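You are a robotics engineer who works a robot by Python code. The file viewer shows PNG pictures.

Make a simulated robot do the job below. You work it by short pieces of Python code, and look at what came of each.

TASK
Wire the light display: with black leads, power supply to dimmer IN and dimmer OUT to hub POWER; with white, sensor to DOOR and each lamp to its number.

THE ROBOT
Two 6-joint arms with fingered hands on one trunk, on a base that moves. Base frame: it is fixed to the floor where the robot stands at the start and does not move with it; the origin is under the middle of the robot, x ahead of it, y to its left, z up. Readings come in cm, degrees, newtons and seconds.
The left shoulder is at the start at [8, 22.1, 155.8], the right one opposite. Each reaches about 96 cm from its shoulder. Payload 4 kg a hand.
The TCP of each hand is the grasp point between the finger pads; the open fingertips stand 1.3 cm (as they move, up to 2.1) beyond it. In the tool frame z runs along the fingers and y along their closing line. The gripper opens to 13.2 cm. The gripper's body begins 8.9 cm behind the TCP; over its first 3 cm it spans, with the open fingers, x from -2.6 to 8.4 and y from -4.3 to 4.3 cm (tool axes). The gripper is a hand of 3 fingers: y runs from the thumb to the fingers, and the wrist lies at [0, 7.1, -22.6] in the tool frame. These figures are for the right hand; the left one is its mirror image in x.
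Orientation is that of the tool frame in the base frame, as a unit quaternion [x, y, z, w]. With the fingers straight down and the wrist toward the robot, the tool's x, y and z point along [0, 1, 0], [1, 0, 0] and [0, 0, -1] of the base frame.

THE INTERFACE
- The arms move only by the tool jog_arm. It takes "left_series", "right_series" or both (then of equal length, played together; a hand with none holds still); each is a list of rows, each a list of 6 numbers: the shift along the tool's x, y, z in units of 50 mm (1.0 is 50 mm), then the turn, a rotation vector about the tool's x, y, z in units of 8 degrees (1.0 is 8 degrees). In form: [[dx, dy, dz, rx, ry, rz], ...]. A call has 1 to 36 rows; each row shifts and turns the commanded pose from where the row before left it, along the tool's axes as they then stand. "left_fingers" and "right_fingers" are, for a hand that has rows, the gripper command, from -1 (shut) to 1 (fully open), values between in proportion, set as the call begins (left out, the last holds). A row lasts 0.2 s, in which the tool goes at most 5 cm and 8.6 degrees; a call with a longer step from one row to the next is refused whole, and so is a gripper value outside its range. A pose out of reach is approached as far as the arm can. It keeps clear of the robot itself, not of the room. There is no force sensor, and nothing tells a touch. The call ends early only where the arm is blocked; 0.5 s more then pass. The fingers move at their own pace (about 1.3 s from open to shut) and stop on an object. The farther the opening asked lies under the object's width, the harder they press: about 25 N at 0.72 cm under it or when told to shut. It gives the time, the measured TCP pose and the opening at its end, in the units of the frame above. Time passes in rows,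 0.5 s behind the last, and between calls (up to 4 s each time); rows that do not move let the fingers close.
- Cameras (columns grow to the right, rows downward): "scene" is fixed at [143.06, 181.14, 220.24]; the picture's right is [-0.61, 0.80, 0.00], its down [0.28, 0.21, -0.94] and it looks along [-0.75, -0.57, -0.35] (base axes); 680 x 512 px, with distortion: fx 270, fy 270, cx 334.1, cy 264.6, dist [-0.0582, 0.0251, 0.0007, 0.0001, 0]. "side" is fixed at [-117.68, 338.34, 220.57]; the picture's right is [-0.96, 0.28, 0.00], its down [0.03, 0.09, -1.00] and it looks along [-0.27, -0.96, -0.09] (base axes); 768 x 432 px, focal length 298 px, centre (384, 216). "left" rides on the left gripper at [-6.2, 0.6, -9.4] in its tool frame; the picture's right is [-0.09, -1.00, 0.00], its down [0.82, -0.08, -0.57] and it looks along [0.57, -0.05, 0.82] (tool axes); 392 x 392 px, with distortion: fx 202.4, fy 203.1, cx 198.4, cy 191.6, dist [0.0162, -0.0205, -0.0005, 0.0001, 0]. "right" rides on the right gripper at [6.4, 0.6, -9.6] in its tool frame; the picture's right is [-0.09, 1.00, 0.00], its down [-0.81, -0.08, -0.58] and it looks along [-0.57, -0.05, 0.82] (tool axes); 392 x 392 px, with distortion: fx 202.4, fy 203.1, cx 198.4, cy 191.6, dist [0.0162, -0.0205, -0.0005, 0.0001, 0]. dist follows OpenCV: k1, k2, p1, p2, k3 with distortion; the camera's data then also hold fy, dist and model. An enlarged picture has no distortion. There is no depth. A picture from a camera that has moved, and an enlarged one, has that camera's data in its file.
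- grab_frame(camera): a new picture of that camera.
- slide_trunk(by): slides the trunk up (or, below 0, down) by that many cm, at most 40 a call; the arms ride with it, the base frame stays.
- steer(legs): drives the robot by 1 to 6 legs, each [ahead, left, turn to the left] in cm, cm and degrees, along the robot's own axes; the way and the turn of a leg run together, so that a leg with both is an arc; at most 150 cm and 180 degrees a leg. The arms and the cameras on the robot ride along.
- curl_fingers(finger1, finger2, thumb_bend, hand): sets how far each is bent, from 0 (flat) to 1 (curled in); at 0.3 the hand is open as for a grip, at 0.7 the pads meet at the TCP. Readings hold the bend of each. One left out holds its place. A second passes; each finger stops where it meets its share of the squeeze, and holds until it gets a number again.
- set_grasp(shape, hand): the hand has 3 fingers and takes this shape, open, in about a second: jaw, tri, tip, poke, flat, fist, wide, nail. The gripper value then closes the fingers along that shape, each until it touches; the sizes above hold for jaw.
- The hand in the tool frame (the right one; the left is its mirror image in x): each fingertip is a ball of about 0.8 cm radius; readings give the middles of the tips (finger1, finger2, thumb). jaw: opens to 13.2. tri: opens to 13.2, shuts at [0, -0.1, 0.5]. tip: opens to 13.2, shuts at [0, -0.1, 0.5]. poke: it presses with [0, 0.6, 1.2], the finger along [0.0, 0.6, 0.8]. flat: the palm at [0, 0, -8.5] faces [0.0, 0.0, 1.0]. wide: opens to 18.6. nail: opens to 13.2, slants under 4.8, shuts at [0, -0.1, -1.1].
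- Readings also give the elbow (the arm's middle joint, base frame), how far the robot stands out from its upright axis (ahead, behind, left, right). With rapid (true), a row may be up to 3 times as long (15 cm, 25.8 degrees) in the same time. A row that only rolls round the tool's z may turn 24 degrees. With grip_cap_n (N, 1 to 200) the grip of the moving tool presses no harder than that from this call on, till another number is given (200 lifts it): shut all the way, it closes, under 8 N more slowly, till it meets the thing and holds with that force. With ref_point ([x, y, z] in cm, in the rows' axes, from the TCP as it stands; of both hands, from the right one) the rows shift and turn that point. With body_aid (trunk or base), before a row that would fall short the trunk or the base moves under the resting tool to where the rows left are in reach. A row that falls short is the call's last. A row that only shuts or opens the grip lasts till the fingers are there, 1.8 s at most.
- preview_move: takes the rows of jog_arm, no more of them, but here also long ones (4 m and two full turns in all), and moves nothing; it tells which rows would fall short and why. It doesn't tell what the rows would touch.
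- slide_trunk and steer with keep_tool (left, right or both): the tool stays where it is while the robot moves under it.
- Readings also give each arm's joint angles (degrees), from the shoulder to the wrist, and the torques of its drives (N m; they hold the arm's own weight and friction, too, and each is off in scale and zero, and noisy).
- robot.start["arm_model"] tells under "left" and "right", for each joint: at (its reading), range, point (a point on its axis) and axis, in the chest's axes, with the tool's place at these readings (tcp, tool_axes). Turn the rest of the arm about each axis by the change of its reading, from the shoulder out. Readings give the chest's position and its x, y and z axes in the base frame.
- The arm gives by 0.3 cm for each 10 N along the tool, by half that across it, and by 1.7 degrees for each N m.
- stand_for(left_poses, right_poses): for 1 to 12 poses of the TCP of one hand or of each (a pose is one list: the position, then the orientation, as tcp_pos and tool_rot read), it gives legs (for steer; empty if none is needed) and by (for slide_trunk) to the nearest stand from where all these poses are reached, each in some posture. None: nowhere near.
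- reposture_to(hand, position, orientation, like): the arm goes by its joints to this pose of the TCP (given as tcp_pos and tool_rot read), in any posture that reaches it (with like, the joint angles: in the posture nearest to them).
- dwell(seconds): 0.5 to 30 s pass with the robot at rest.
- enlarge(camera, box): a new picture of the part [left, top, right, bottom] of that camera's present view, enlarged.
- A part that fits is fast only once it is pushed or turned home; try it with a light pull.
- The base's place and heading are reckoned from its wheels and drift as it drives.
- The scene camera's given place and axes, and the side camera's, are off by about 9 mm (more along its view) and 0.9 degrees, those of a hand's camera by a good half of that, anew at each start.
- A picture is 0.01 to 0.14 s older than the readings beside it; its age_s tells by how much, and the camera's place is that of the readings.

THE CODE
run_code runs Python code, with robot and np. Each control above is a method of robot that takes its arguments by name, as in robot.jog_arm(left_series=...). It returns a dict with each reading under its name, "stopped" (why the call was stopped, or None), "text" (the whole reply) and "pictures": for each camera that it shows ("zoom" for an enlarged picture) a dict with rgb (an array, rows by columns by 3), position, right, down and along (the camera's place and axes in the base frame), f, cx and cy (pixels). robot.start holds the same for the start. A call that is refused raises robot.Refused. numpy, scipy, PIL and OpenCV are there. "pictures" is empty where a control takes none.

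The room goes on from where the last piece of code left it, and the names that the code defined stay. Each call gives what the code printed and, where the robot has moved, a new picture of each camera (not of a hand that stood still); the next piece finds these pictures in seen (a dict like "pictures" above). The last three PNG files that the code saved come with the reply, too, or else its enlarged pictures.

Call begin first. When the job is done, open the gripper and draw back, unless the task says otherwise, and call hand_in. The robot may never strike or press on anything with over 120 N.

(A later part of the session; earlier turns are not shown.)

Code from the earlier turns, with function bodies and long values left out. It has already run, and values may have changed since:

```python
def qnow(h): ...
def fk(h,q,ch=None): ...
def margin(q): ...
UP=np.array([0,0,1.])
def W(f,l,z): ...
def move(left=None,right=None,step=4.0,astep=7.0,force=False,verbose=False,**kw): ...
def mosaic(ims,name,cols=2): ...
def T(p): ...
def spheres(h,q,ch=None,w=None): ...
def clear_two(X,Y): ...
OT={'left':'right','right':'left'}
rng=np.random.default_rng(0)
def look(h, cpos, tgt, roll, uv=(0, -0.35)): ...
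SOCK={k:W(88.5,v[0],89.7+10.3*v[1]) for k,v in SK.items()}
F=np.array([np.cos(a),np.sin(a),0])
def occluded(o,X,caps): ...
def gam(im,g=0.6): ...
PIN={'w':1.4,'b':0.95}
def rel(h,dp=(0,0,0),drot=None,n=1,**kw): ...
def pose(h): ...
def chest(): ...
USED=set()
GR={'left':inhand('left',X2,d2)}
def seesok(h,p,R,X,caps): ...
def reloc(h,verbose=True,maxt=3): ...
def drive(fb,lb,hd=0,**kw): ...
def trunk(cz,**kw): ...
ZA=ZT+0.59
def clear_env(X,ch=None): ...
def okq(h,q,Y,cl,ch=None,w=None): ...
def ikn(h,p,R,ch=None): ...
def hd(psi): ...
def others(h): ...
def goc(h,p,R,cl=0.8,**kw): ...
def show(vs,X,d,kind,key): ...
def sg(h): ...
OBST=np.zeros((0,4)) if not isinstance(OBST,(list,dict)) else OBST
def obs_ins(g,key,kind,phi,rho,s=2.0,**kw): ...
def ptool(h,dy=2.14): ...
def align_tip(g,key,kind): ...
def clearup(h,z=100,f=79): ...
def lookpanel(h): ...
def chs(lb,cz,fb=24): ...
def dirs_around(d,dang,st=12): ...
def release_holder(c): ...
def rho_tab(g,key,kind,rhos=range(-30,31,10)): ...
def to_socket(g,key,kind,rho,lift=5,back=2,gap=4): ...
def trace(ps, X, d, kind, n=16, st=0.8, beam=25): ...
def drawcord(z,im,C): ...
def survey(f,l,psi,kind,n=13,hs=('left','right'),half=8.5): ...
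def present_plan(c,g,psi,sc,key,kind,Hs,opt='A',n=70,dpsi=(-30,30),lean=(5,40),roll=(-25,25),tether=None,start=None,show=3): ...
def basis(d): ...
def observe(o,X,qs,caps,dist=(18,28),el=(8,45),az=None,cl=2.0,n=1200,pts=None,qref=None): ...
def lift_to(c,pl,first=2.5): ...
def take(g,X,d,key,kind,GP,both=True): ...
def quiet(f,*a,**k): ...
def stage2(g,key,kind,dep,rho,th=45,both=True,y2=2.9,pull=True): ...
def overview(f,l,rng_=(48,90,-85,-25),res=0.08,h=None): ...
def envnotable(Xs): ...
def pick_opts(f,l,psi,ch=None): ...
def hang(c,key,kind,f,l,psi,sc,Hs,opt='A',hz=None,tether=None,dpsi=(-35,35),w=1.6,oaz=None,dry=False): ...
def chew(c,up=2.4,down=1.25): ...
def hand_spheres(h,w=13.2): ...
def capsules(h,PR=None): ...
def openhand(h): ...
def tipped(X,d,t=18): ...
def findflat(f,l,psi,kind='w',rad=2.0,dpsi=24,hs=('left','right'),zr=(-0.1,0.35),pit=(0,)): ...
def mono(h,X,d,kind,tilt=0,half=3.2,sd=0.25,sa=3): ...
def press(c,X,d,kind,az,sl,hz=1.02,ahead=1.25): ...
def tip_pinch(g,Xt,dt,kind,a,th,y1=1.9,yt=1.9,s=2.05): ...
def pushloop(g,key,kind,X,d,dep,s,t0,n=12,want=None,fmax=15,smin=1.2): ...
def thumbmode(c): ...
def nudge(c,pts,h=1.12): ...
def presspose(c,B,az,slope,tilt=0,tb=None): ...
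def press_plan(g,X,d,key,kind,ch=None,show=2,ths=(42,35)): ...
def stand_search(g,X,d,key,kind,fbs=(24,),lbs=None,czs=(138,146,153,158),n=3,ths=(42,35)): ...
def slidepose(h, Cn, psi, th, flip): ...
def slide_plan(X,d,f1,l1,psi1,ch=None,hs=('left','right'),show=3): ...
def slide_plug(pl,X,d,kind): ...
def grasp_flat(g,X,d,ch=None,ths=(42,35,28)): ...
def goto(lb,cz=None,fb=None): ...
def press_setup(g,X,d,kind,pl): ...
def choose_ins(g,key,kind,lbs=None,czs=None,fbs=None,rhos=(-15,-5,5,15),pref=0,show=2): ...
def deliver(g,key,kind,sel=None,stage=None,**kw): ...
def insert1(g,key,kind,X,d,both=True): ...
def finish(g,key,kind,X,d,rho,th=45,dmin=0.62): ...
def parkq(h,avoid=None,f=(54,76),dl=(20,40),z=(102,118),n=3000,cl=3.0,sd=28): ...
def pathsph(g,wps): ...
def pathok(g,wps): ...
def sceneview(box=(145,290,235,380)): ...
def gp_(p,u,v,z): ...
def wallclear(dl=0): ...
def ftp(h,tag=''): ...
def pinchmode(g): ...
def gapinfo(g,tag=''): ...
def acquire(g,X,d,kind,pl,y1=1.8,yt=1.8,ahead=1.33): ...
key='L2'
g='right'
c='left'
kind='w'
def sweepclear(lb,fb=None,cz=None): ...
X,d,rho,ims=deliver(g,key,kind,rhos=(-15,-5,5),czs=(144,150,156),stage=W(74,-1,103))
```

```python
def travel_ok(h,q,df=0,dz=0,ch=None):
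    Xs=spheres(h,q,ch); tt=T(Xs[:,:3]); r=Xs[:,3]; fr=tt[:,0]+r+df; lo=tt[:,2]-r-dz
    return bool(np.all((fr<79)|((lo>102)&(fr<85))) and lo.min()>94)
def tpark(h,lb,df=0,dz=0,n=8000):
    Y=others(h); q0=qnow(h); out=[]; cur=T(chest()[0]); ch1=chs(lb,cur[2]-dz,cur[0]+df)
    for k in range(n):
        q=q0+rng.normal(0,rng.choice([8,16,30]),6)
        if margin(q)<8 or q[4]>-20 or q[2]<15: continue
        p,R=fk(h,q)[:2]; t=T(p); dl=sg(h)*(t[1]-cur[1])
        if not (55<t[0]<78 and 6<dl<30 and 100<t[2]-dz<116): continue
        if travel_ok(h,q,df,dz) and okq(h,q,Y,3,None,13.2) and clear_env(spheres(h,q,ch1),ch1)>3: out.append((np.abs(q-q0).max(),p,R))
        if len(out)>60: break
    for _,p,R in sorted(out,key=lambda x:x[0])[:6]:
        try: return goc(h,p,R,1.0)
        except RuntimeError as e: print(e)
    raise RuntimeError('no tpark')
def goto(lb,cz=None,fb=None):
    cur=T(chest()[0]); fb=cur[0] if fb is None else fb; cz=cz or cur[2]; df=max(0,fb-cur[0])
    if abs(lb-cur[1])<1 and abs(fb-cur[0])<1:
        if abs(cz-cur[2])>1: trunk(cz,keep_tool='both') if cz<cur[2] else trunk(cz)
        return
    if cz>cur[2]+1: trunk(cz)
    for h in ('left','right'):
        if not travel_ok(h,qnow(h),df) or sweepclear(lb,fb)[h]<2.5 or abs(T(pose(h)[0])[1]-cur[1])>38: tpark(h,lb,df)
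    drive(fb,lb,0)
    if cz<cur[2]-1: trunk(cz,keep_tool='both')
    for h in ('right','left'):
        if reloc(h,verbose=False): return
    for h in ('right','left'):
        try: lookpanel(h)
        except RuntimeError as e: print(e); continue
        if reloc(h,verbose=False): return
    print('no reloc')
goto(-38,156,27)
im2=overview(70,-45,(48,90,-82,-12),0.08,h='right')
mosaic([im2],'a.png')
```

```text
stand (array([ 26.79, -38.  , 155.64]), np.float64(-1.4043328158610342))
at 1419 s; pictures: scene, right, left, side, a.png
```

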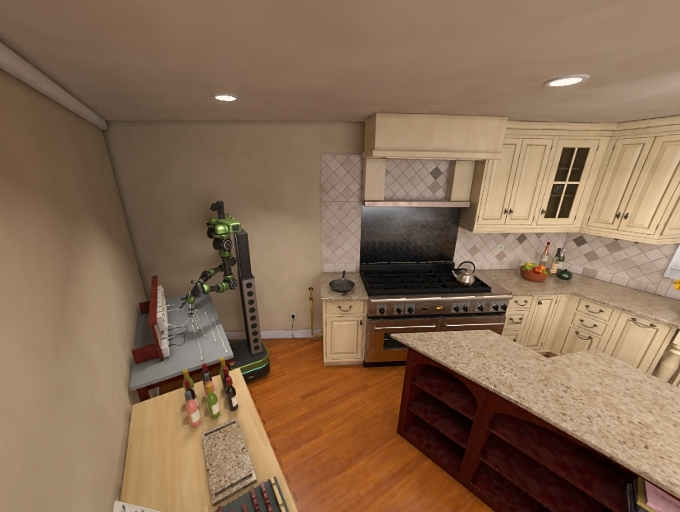

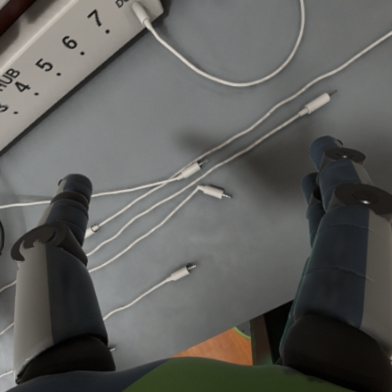

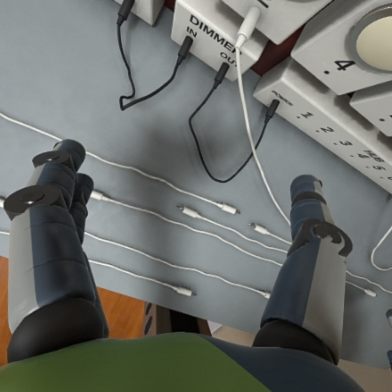

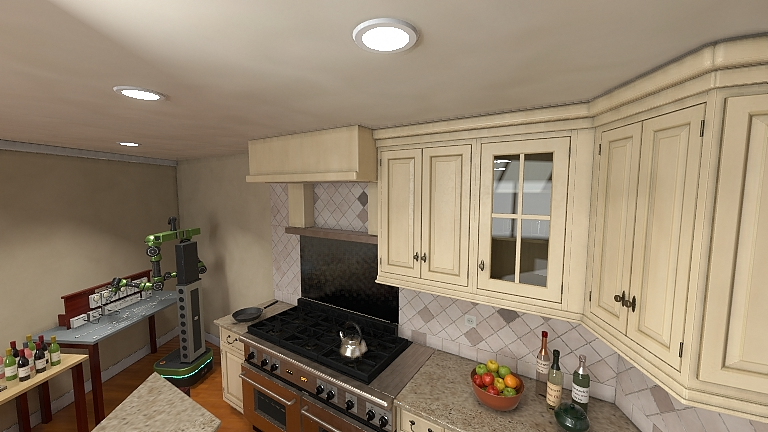

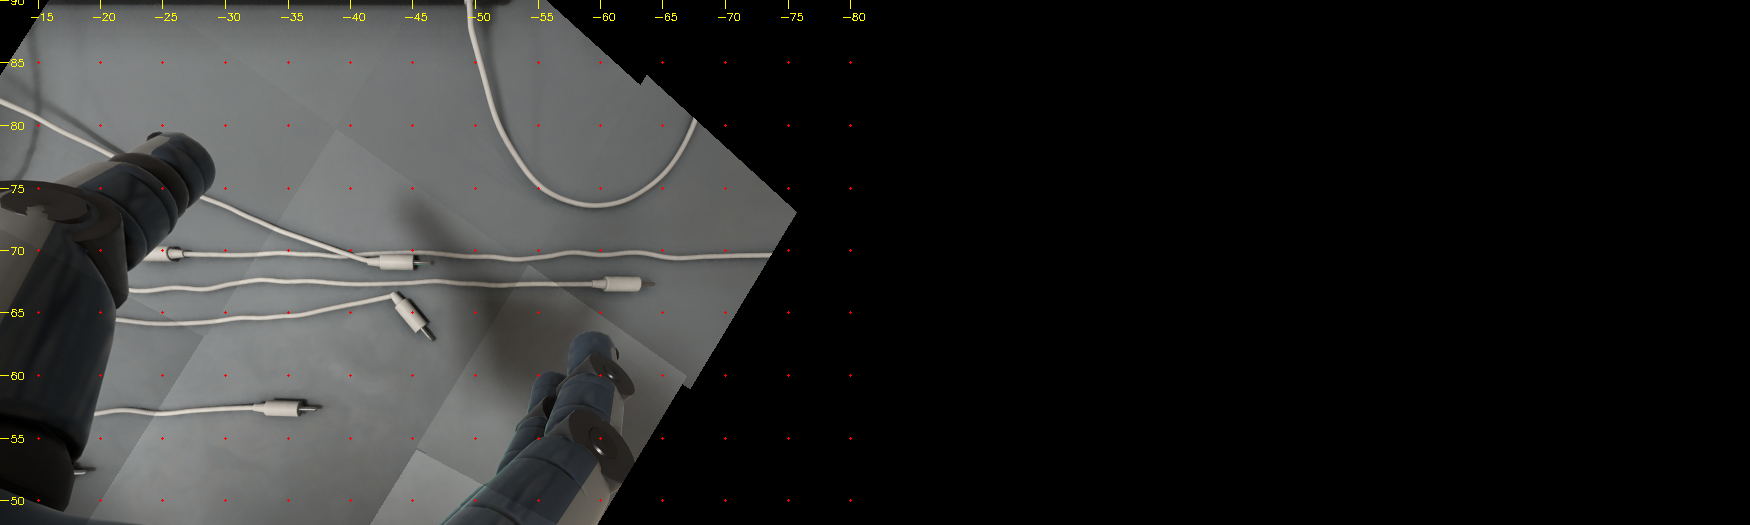

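```python
key='H2'; g='left'; c='right'; kind='w'
X0,d0,z,s=mono('right',W(69.05,-45.1,ZA),hd(-90),kind)
PL=press_plan(g,X0,d0,key,kind)
X,d,ims=acquire(g,X0,d0,kind,PL[0],y1=1.8,yt=1.7)
mosaic(ims,'a.png')
```

```text
right mono [ 68.96 -44.96  85.55] [-90.81   0.  ] 0.7
left th 42 [-18.   9.  64.  48. -97.  35.] | press az 44 slope 52 [  8.   1.  71.  50. -93.  15.] two 2.9 env 2.1 arm 11.8 cross 36
left th 42 [-18.   9.  64.  48. -97.  35.] | press az 44 slope 40 [ 13.   0.  66.  57. -91.  -0.] two 2.9 env 1.4 arm 13.9 cross 39
left mono [ 68.89 -45.12  85.55] [-91.23   0.  ] 0.79
right mono [ 68.88 -44.98  85.55] [-91.03   0.  ] 0.7
right mono [ 68.9  -44.97  85.55] [-90.84   0.  ] 0.74
press F [-0.6 -0.8 -0. ] ball h 1.13
left mono [ 68.93 -45.07  85.51] [-95.45 -17.98] 0.75
tilt -23 s 0.53
left mono [ 69.05 -45.07  85.51] [-100.66  -17.94] 0.75
ball h [1.19 1.24]
gap 2.65
shut y1 1.33 yt -1.00 gap 2.65
lifted y1 1.09 yt -1.16 gap 2.56
again y1 1.19 yt -1.06 gap 2.56
held [-1.76 -0.68  1.95] [-0.54 -0.44  0.71] 0.6 [np.float64(0.6), np.float64(0.6), np.float64(0.6), np.float64(0.6), np.float64(0.6)] [-5.43 -2.99  3.51 -2.01  1.1  -0.26 -1.81 -1.4   0.25]
s [5.43 2.01 1.81] r [4.62 1.14 1.42] out -0.04 theta 46 skew -4 gap 2.56
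end y1 1.19 yt -1.06 gap 2.56
at 1452 s; pictures: scene, right, left, side, a.png
```

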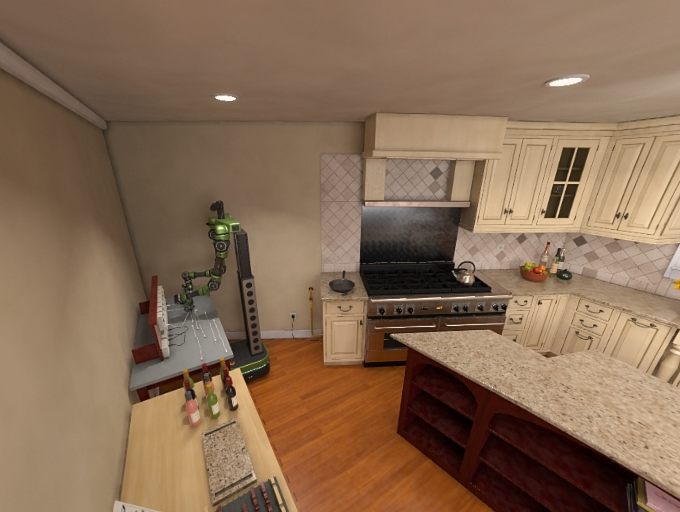

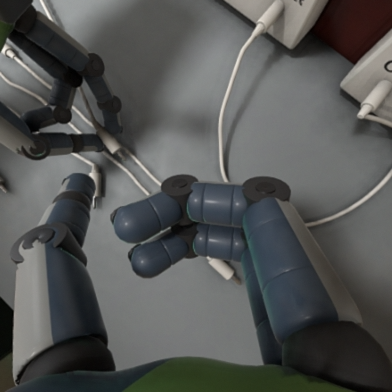

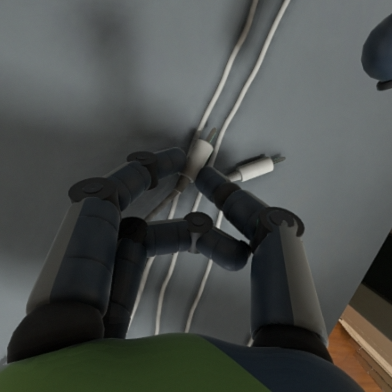

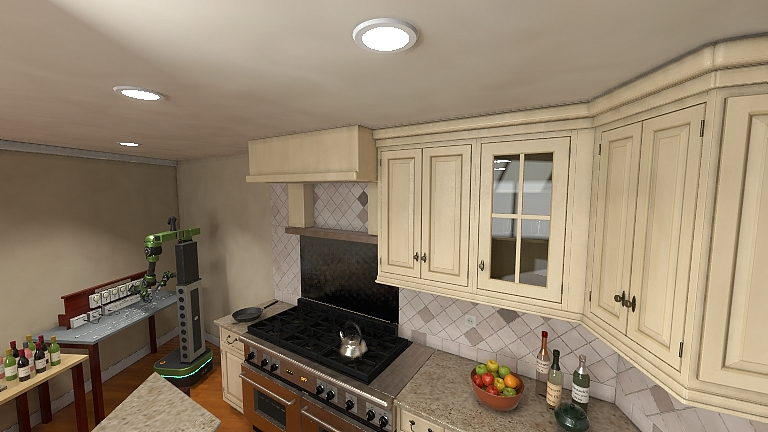

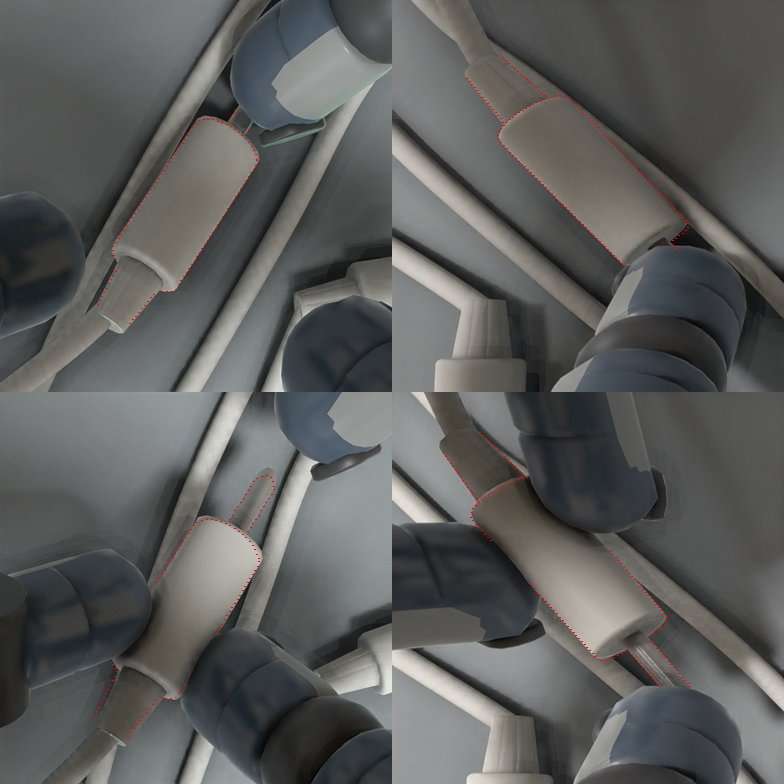

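```python
P,R=pose(g); rel(g,3*UP+1.5*F,n=3); gapinfo(g)
X,d,rho,ims=deliver(g,key,kind,lbs=(-38,-30,-24),rhos=(-15,-5,5),pref=-5,stage=W(74,-40,95)); gapinfo(g)
mosaic(ims,'a.png')
```

```text
y1 1.19 yt -1.06 gap 2.56
ins fb 27 lb -38 cz 143 rho -5 [ -7.  -9. 101.  36. -30.  93.] plugs 5.2 env 4.5
ins fb 27 lb -38 cz 138 rho -5 [ -7.  -9. 110.  29. -37. 101.] plugs 5.2 env 4.5
clearup goal not clear [  13.06   -4.37  116.41   58.74 -120.53   45.  ] env 5.3 two 4.5
obs 196 [array([ 81., -43.,  96.]), array([ 82., -45., 100.])]
held [-1.84 -0.65  1.95] [-0.62 -0.42  0.67] 0.55 [np.float64(0.55), np.float64(0.55), np.float64(0.55)] [-5.42 -2.93  3.65 -1.97  1.18 -0.1  -1.91 -1.36  0.25]
s [5.42 1.97 1.91] r [4.68 1.18 1.38] out 0.06 theta 42 skew -1 gap 2.56
tip [-2.41 0.13 -0.07] ang [2.8 4.2] s 0.53 lm [5, 7] slip [ 0. -0.01 -0.01] t 1471.1 tip [-1.06 0. 0.26] ang [-0.5 1. ] s 0.59 lm [5, 9] slip [-0.03 -0.03 -0.03] t 1472.7 tip [-0.42 -0.01 -0.03] ang [-0.1 0.5] s 0.60 lm [6, 9] slip [ 0.02 -0.01 0.03] t 1474.2 tip [-0.2 -0.04 0.04] ang [-0.2 0.4] s 0.59 lm [6, 9] slip [-0.01 0. -0.03] t 1474.7 tip [-0.18 0. 0.05] ang [-0.2 0.4] s 0.60 lm [6, 9] slip [-0. -0. 0.] t 1475.3 tip [-0.18 0.03 0.07] ang [-0.2 0.4] s 0.59 lm [6, 9] slip [ 0. -0. 0.] t 1475.5
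 y1 1.19 yt -1.06 gap 2.56
at 1476 s; pictures: scene, right, left, side, a.png
```

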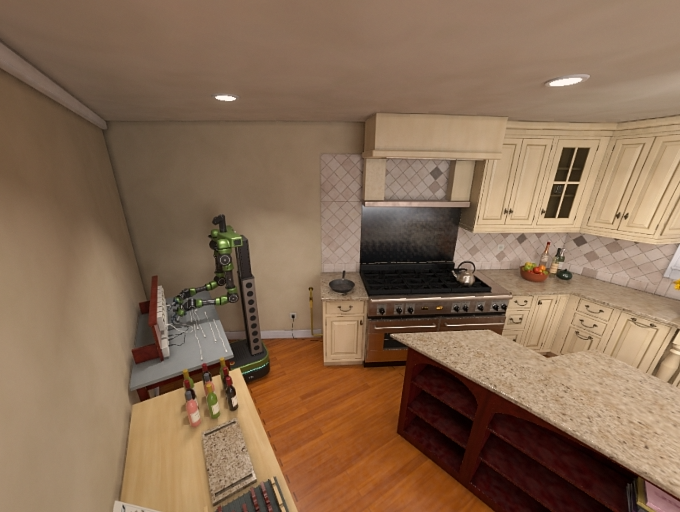

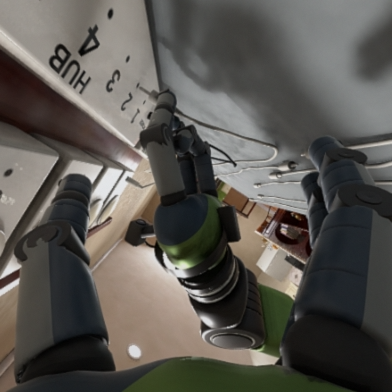

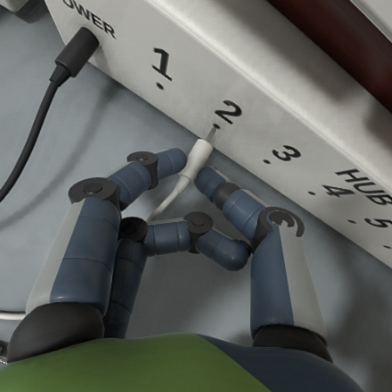

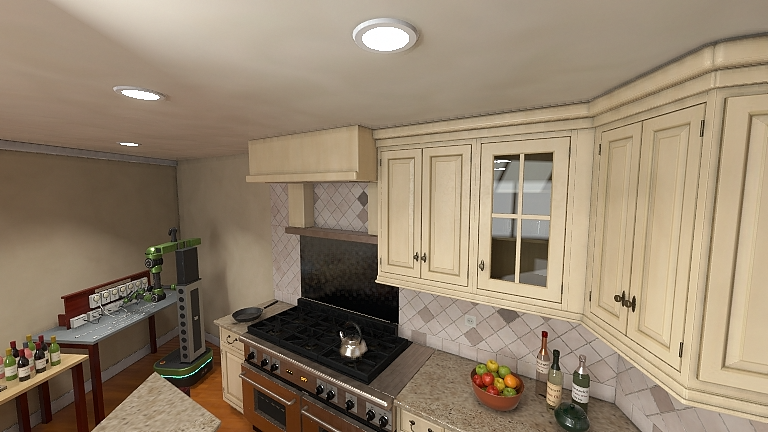

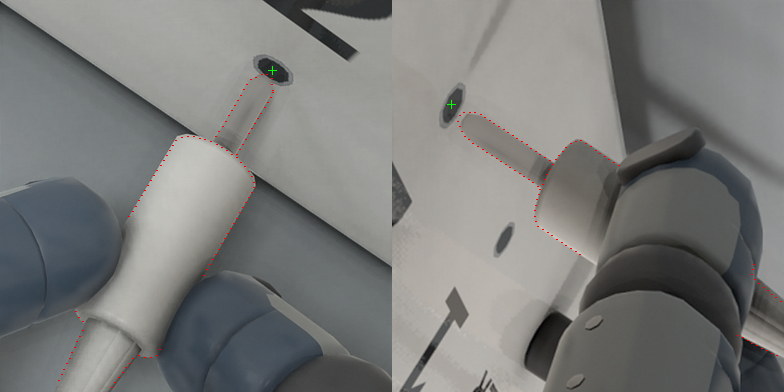

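```python
mosaic([gam(i,0.8) for i in quiet(finish,g,key,kind,X,d,rho)],'a.png')
```

```text
0.18(-0.2,1.6) F 3 s 1.94 0.34(-0.8,2.1) F 5 s 1.90 0.64(-1.4,1.8) F 6 s 1.98 0.79(-0.5,0.1) F 8 s 1.92 0.82(-0.0,0.2) F 9 s 1.89 0.87(-0.7,0.3) F 11 s 1.76 0.87(-0.9,-0.3) 0.88(-1.1,-0.5) 0.87(-1.5,0.8) F [ 2.2 -0.1 -0.8] 0.88(0.0,0.2) F [10.4 -1.3 -2.4] 0.95(-2.0,2.1) F [17.2 0.2 -3.7] 1.42(0.1,1.3) F [18.3 -0.8 -3.3] pull 1.42(0.9,1.2) F [-1.7 -0.6 -0.5] 1.43(0.5,1.2) F [ 8.2 -0. -3. ] 1.42(0.6,1.8) F [13.3 -0.8 -4.3] 1.42(0.5,1.8) F [ 9.5 0.2 -1.9] 1.43(0.3,1.5) F [14.8 0.2 -3.2] 1.42(-0.2,0.6) F [ 5.6 -0.1 -0.5] 1.41(0.1,0.7) 1.42(-0.3,0.8) DONE ['H2', 'HD', 'HP', 'IN', 'L2', 'OUT', 'PS', 'SE']
at 1496 s; pictures: scene, left, side, a.png
```

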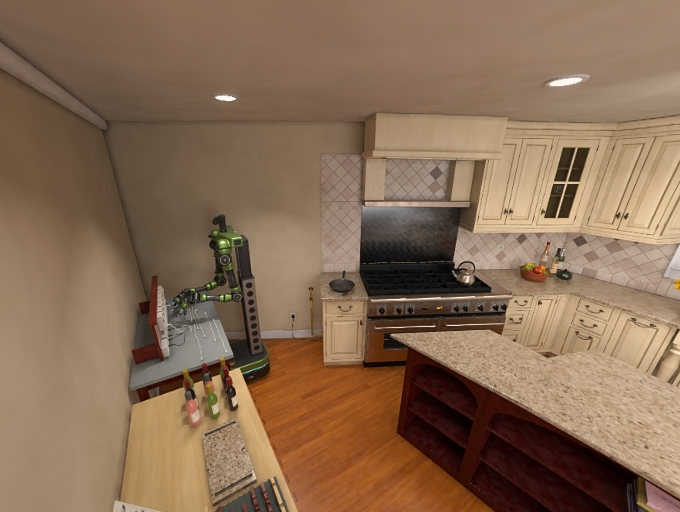

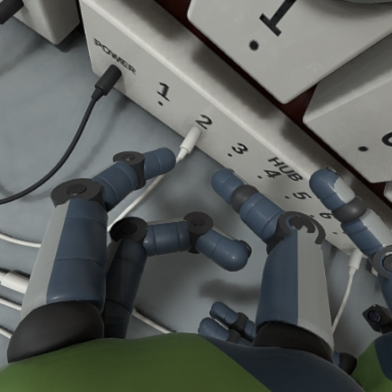

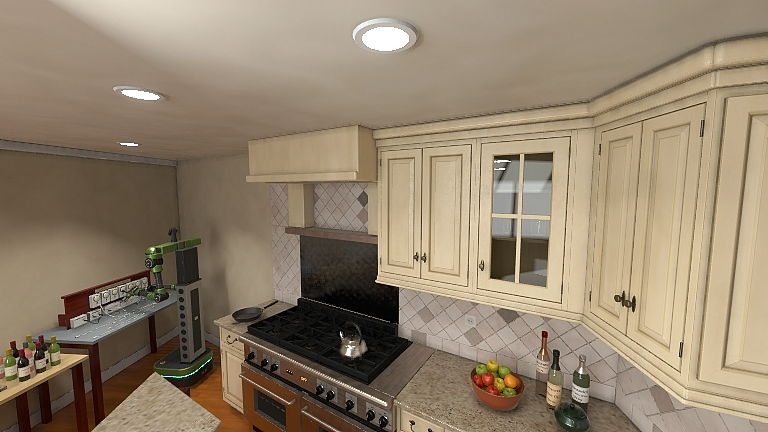

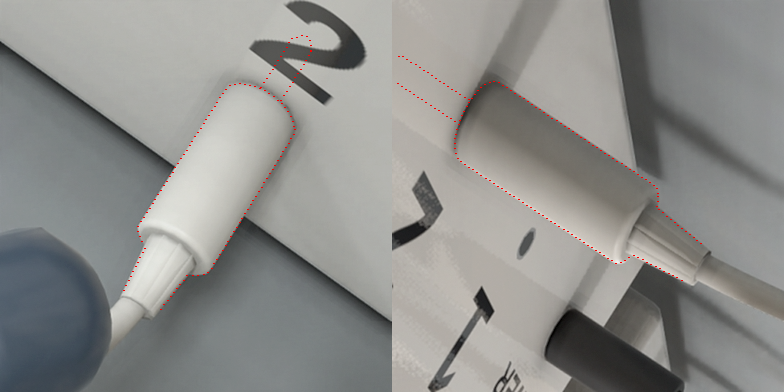

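```python
def retreat(g):
    P,R=pose(g); t=T(P); clearup(g,max(103,t[2]+6),73); openhand(g); o=OT[g]; P,R=pose(o); t=T(P)
    if t[0]>76:
        try: goc(o,W(75,t[1],t[2]+2),R,0.5)
        except RuntimeError as e: print(e)
    clearup(o,104,73)
retreat(g); trunk(156)
im1=overview(70,-18,(48,90,-50,20),0.08,h='left')
mosaic([im1],'a.png'); mosaic([sceneview()],'b.png')
```

```text
at 1505 s; pictures: scene, right, left, side, a.png, b.png
```

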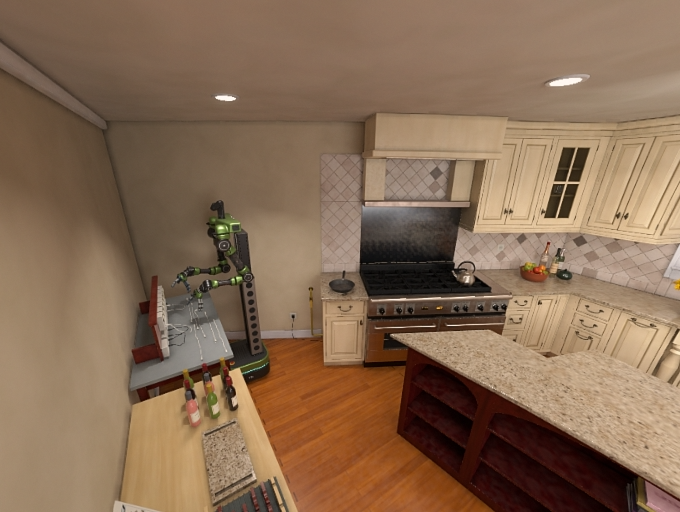

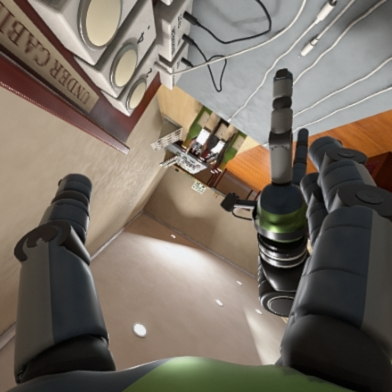

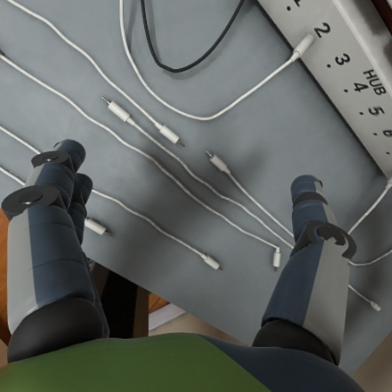

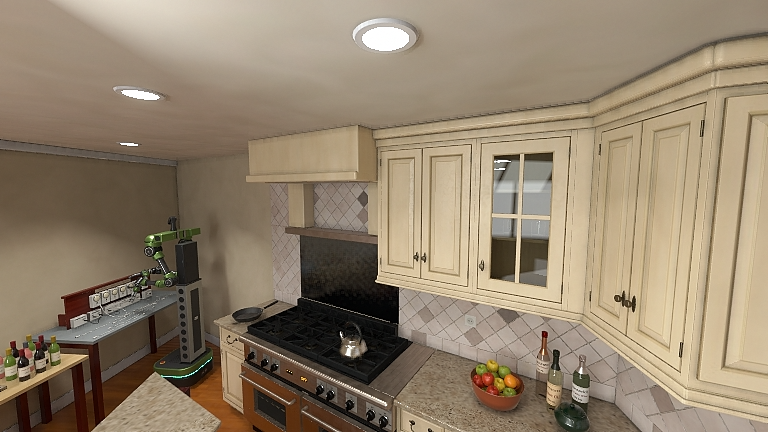

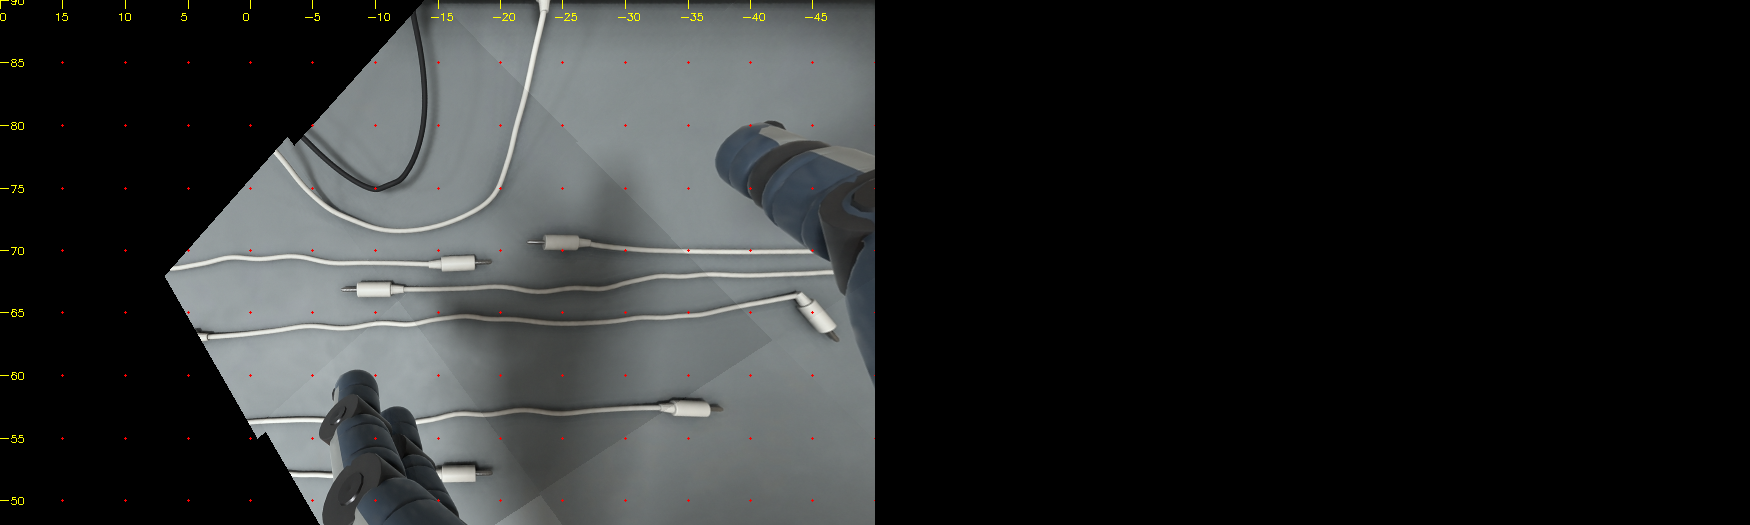

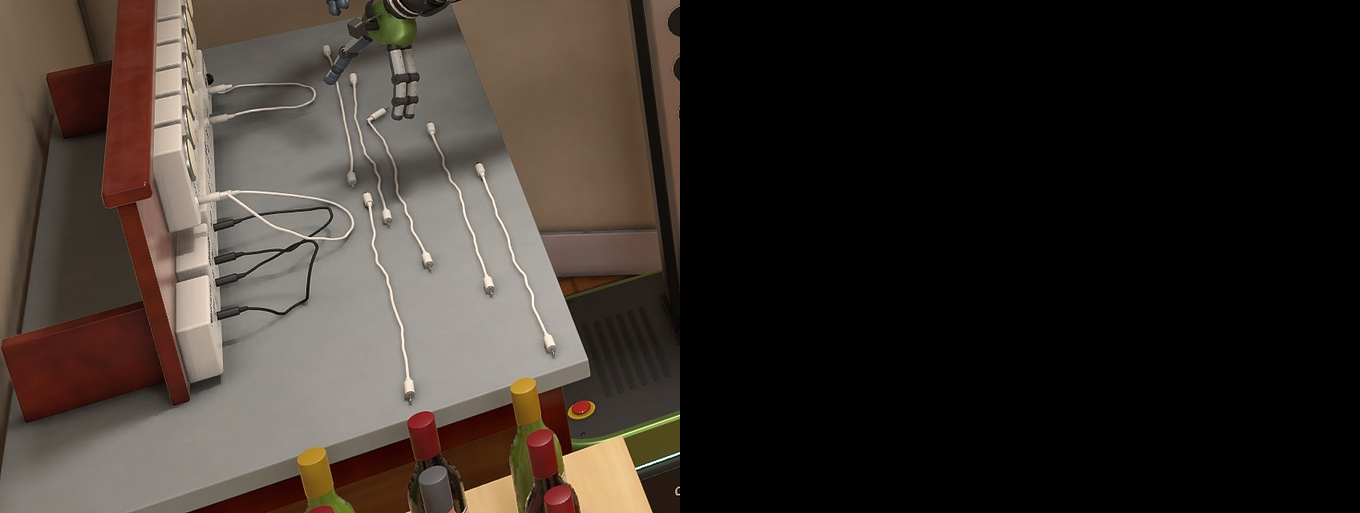

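```python
key='L4'; g='right'; c='left'; kind='w'
X0,d0,z,s=mono('left',W(70.6,-23.5,ZA),hd(90),kind)
out=stand_search(g,X0,d0,key,kind,fbs=(27,),lbs=(-38,-31,-25),czs=(156,))
goto(out[0][2],out[0][3],out[0][1])
PL=press_plan(g,X0,d0,key,kind)
X,d,ims=acquire(g,X0,d0,kind,PL[0])
mosaic(ims,'a.png')
```

```text
left mono [ 70.56 -23.32  85.55] [89.02  0.  ] 0.66
right grasp stands 3 with press 3
 13.7 (27, -38, 156) th 42 [-30.  19.  49.  52. -86.  38.] | az 329 sl 52 [ 26.  -2.  74.  49. -93.  14.] two 2.6 env 2.1 arm 12.3 cross 36
 13.4 (27, -31, 156) th 42 [-22.  13.  58.  49. -93.  35.] | az 314 sl 52 [ 13.   3.  69.  48. -95.  12.] two 2.9 env 2.1 arm 11.8 cross 37
 12.9 (27, -25, 156) th 42 [ -14.   10.   62.   46. -100.   31.] | az 314 sl 52 [  3.   1.  70.  51. -88.  18.] two 2.9 env 2.1 arm 11.8 cross 37
right th 42 [-30.  20.  48.  52. -86.  38.] | press az 329 slope 52 [ 25.  -2.  74.  49. -93.  14.] two 2.6 env 2.1 arm 12.3 cross 36
right th 42 [-30.  20.  48.  52. -86.  38.] | press az 344 slope 52 [ 26. -10.  82.  53. -83.  23.] two 2.2 env 2.1 arm 12.7 cross 34
right mono [ 70.49 -23.44  85.55] [88.87  0.  ] 0.72
left mono [ 70.52 -23.48  85.55] [88.89  0.  ] 0.74
left mono [ 70.49 -23.54  85.55] [88.91  0.  ] 0.75
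press F [ 1.5  0.1 -4.2] ball h 0.92
right mono [ 70.58 -23.55  85.51] [ 88.11 -17.99] 0.76
tilt -16 s 0.75
right mono [ 70.67 -23.51  85.51] [ 89.86 -18.  ] 0.77
ball h [1.07 1.35]
gap 2.37
shut y1 1.02 yt -1.00 gap 2.37
lifted y1 1.18 yt -0.96 gap 2.51
again y1 1.12 yt -0.91 gap 2.45
held [ 1.87 -1.    1.66] [ 0.53 -0.53  0.66] 0.6 [np.float64(0.6), np.float64(0.6), np.float64(0.6), np.float64(0.6), np.float64(0.6)] [-4.92  2.99  3.66 -2.   -1.05 -0.68 -1.94  1.27  0.1 ]
s [4.92 2.   1.94] r [4.73 1.25 1.27] out -0.31 theta 43 skew -1 gap 2.45
end y1 1.03 yt -0.99 gap 2.40
at 1532 s; pictures: scene, right, left, side, a.png
```

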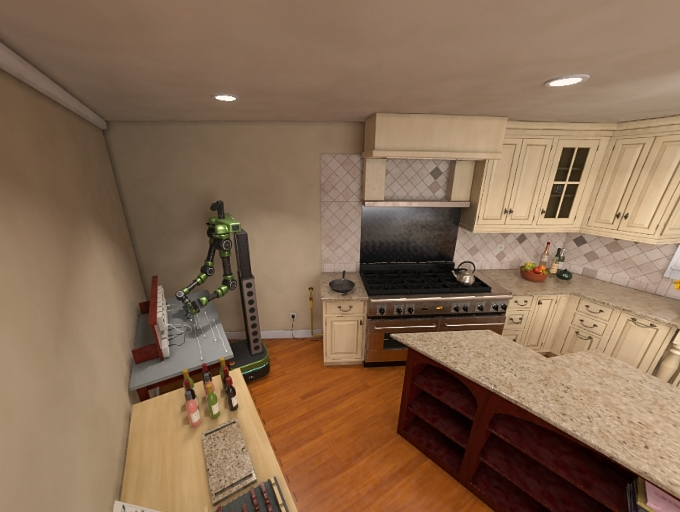

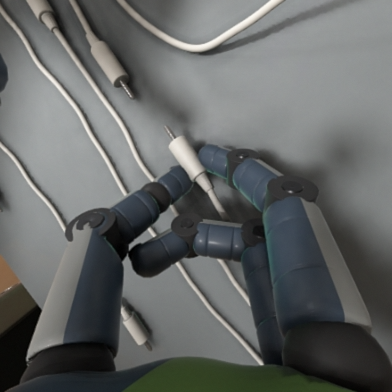

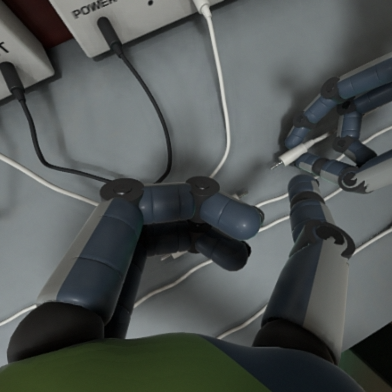

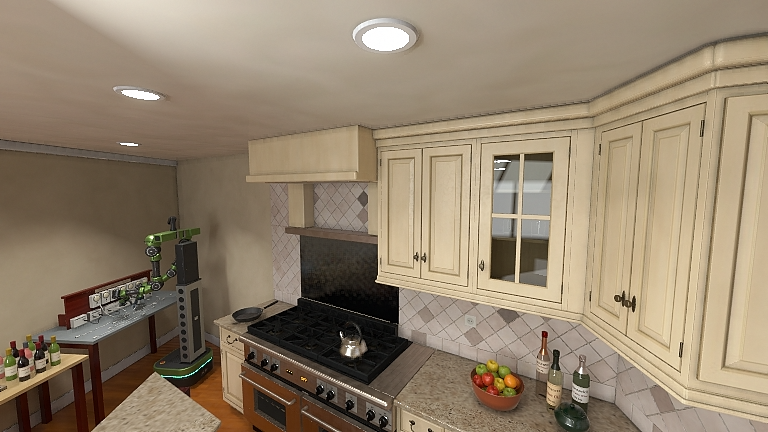

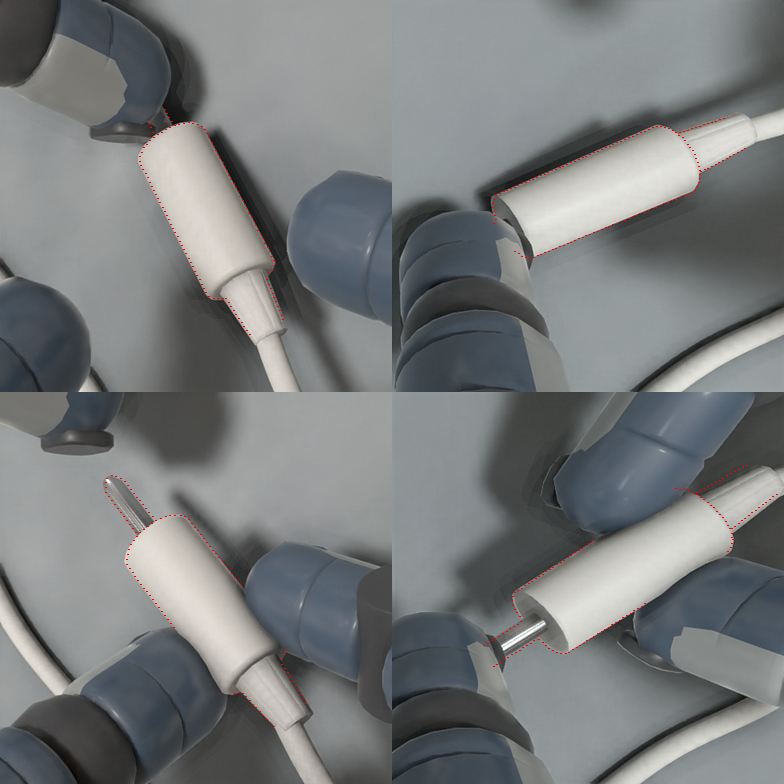

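```python
def lift_and_drive(g,tgt,lb,fb=27):
    c=OT[g]; clearup(c,103,71); openhand(c); P,R=pose(g); wps=[(P+3*UP,R),(tgt,R)]
    if pathok(g,wps)<1: parkq(c,np.vstack(pathsph(g,wps)),f=(56,74),dl=(14,34),z=(104,120),n=8000)
    move(**{g:wps},step=1.5); gapinfo(g)
    if not travel_ok(c,qnow(c)) or sweepclear(lb,fb)[c]<2.5: tpark(c,lb)
    sw=sweepclear(lb,fb); print(sw,travel_ok(g,qnow(g)))
    if min(sw.values())<2: raise RuntimeError('sweep')
    drive(fb,lb,0); gapinfo(g); print(reloc(c,verbose=False) or reloc(g,verbose=False))
lift_and_drive(g,W(70,-25,97),-12)
v1=sceneview()
X,d,rho,ims=deliver(g,key,kind,rhos=(-15,-5,5),czs=(144,150,156),pref=-5,stage=W(73,-8,103)); gapinfo(g)
mosaic(ims,'a.png'); mosaic([v1,sceneview()],'b.png')
```

```text
clearup goal not clear [  31.47   -9.32  110.08   53.68 -116.17   33.12] env 4.0 two 5.7
 y1 0.97 yt -0.99 gap 2.29
{'left': 3.2, 'right': 5.8} True
stand (array([ 27.19, -11.97, 155.82]), np.float64(-1.2524774238072263))
 y1 0.97 yt -0.99 gap 2.29
True
ins fb 27 lb -12 cz 144 rho -15 [-38.   6. 102. -23. -49. 147.] plugs 2.5 env 2.9
ins fb 27 lb -12 cz 144 rho -5 [-35.   4. 105. -15. -44. 150.] plugs 3.6 env 3.2
obs 218 [array([ 80.,  18., 100.]), array([ 82.,   9., 103.])]
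held [ 1.98 -0.99  1.62] [ 0.62 -0.51  0.6 ] 0.6 [np.float64(0.6), np.float64(0.6), np.float64(0.39)] [-4.89  2.93  3.78 -2.08 -0.98 -0.39 -1.97  1.27  0.04]
s [4.89 2.08 1.97] r [4.78 1.05 1.27] out -0.20 theta 38 skew -3 gap 2.29
tip [-2.53 -0.16 0.16] ang [-2.4 6.3] s 0.59 lm [6, 10] slip [ 0. -0. -0.] t 1555.4 tip [-1. 0.05 0.06] ang [0.3 0.3] s 0.55 lm [3, 9] slip [ 0.01 -0.01 0.02] t 1556.6 tip [-0.44 0.03 0.08] ang [-0.3 -0.2] s 0.49 lm [5, 9] slip [-0.01 0.01 -0. ] t 1557.4 tip [-0.33 -0.01 -0.06] ang [-0.3 0.2] s 0.48 lm [5, 8] slip [ 0. -0. -0.01] t 1557.9 tip [-0.22 -0.03 0.03] ang [-0.3 0.2] s 0.47 lm [5, 9] slip [ 0.01 -0. 0.01] t 1558.5
 y1 0.97 yt -0.99 gap 2.29
at 1559 s; pictures: scene, right, left, side, a.png, b.png
```

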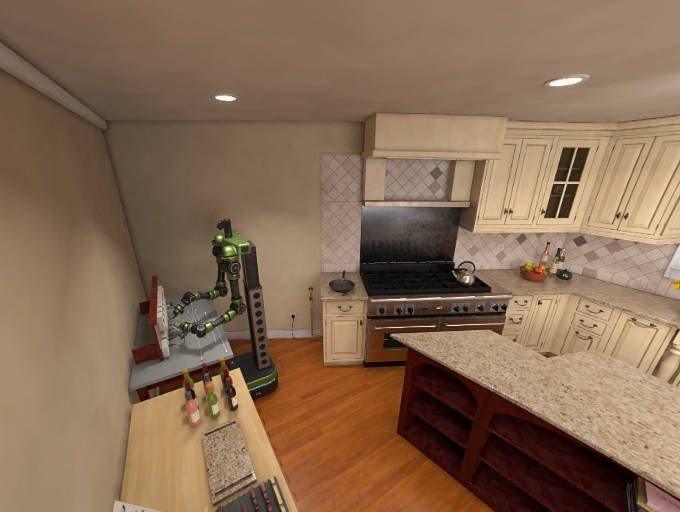

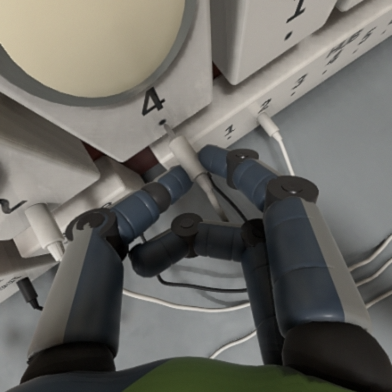

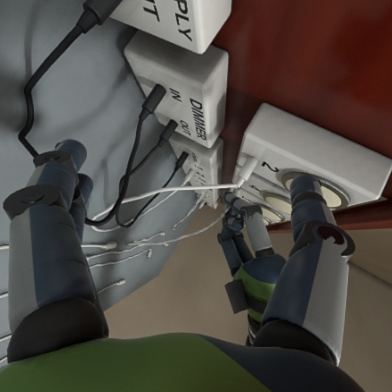

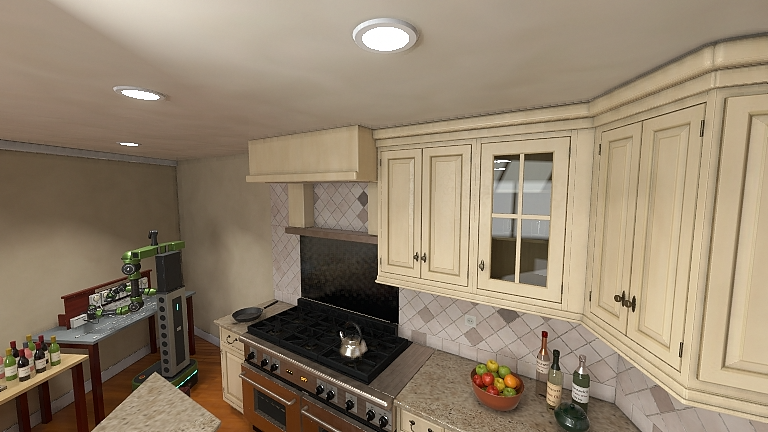

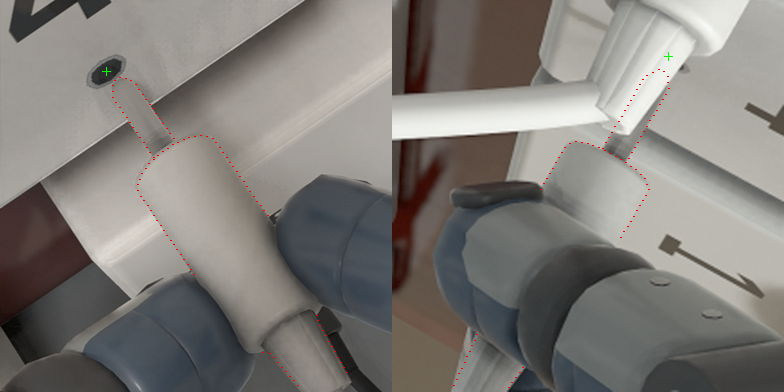

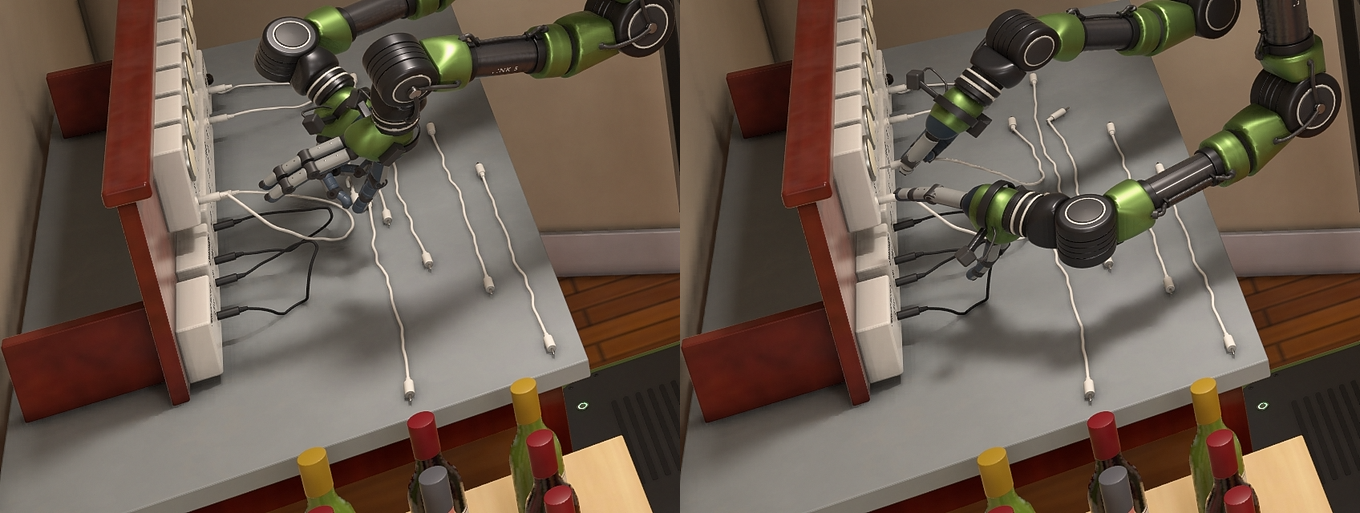

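```python
def plugcaps():
    out=[]
    for k in USED:
        s=SOCK[k]; out.append((s,s-4.2*F,1.15))
        out.append((s-4.2*F,s-8*F-9*UP,1.3) if k[0]=='L' else (s-4.2*F,s-12*F-3.5*UP,0.8))
    return out
def cordsph():
    out=[]
    for k in USED:
        s=SOCK[k]
        if k[0]=='L': out+=[np.r_[s-f*F-z*UP,r] for f,z,r in ((4.5,0.7,1.0),(5.5,3,1.3),(7,6,1.8),(9,9,2.0),(12,12,2.0))]
        else: out+=[np.r_[s-f*F-z*UP,r] for f,z,r in ((5,0.4,0.8),(8,1.5,1.0))]
    return np.array(out)
def plan_obs(o,X,Y,caps=(),cl=2.0,n=2000,fr=(70,87),dl=(14,32),zr=(-1,16)):
    t=T(X); sg=1 if o=='left' else -1; out=[]; q0=qnow(o); caps=list(caps)+plugcaps(); OB=np.vstack([np.array(OBST),cordsph()])
    for k in range(n):
        cp=W(rng.uniform(*fr),t[1]+sg*rng.uniform(*dl),max(92,t[2]+rng.uniform(*zr)))
        if occluded(cp,np.array([X+1.0*F,X+0.3*F,X-0.5*F]),caps).any(): continue
        roll=rng.uniform(-180,180); uv=(rng.uniform(-0.3,0.3),rng.uniform(-0.6,0.2))
        p,R=look(o,cp,X,roll,uv); q=ikn(o,p,R)
        if q is None or margin(q)<5 or q[4]>-15 or not okq(o,q,Y,cl,None,13.2): continue
        if clear_two(spheres(o,q,None,13.2),OB)<1.0: continue
        if not seesok(o,p,R,np.array([X,X+0.8*F,X-1.5*F]),[]): continue
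        v=X-cp; D=np.linalg.norm(v); out.append((abs(v@F/D-0.25)*30+abs(v[2])/D*20+D*0.4+np.abs(q-q0).max()*0.05,p,R,q,T(cp)))
    return sorted(out,key=lambda x:x[0])
e1,u,e3,_=ptool(g); th=np.degrees(np.arctan2(GR[g][1]@e3,GR[g][1]@e1))
rel(g,-1.0*F,n=2)
obs_ins(g,key,kind,90-th,rho,2.1)
X,d,vs=quiet(align_tip,g,key,kind); mosaic([gam(i,0.8) for i in show(vs,X,d,kind,key)],'a.png')
```

```text
obs 163 [array([ 81.,  16., 105.]), array([ 82.,  16., 106.])]
tip [-1.1 -0.03 0.09] ang [-0.3 0.2] s 0.59 lm [3, 7] slip [ 0.01 -0. -0.02] t 1560.7 tip [-1.07 0.05 -0.08] ang [-0. -0.2] s 0.59 lm [3, 7] slip [-0. 0.01 -0.01] t 1561.2 tip [-0.46 -0.02 -0.07] ang [ 0.2 -0.4] s 0.53 lm [5, 7] slip [-0.01 -0.01 0.03] t 1562.0 tip [-0.25 0. 0.07] ang [ 0.1 -0.2] s 0.51 lm [5, 7] slip [ 0. -0. 0.02] t 1562.9 tip [-0.23 -0. 0.03] ang [ 0.1 -0.2] s 0.50 lm [5, 7] slip [-0. 0. -0.01] t 1563.5
at 1564 s; pictures: scene, left, side, a.png
```

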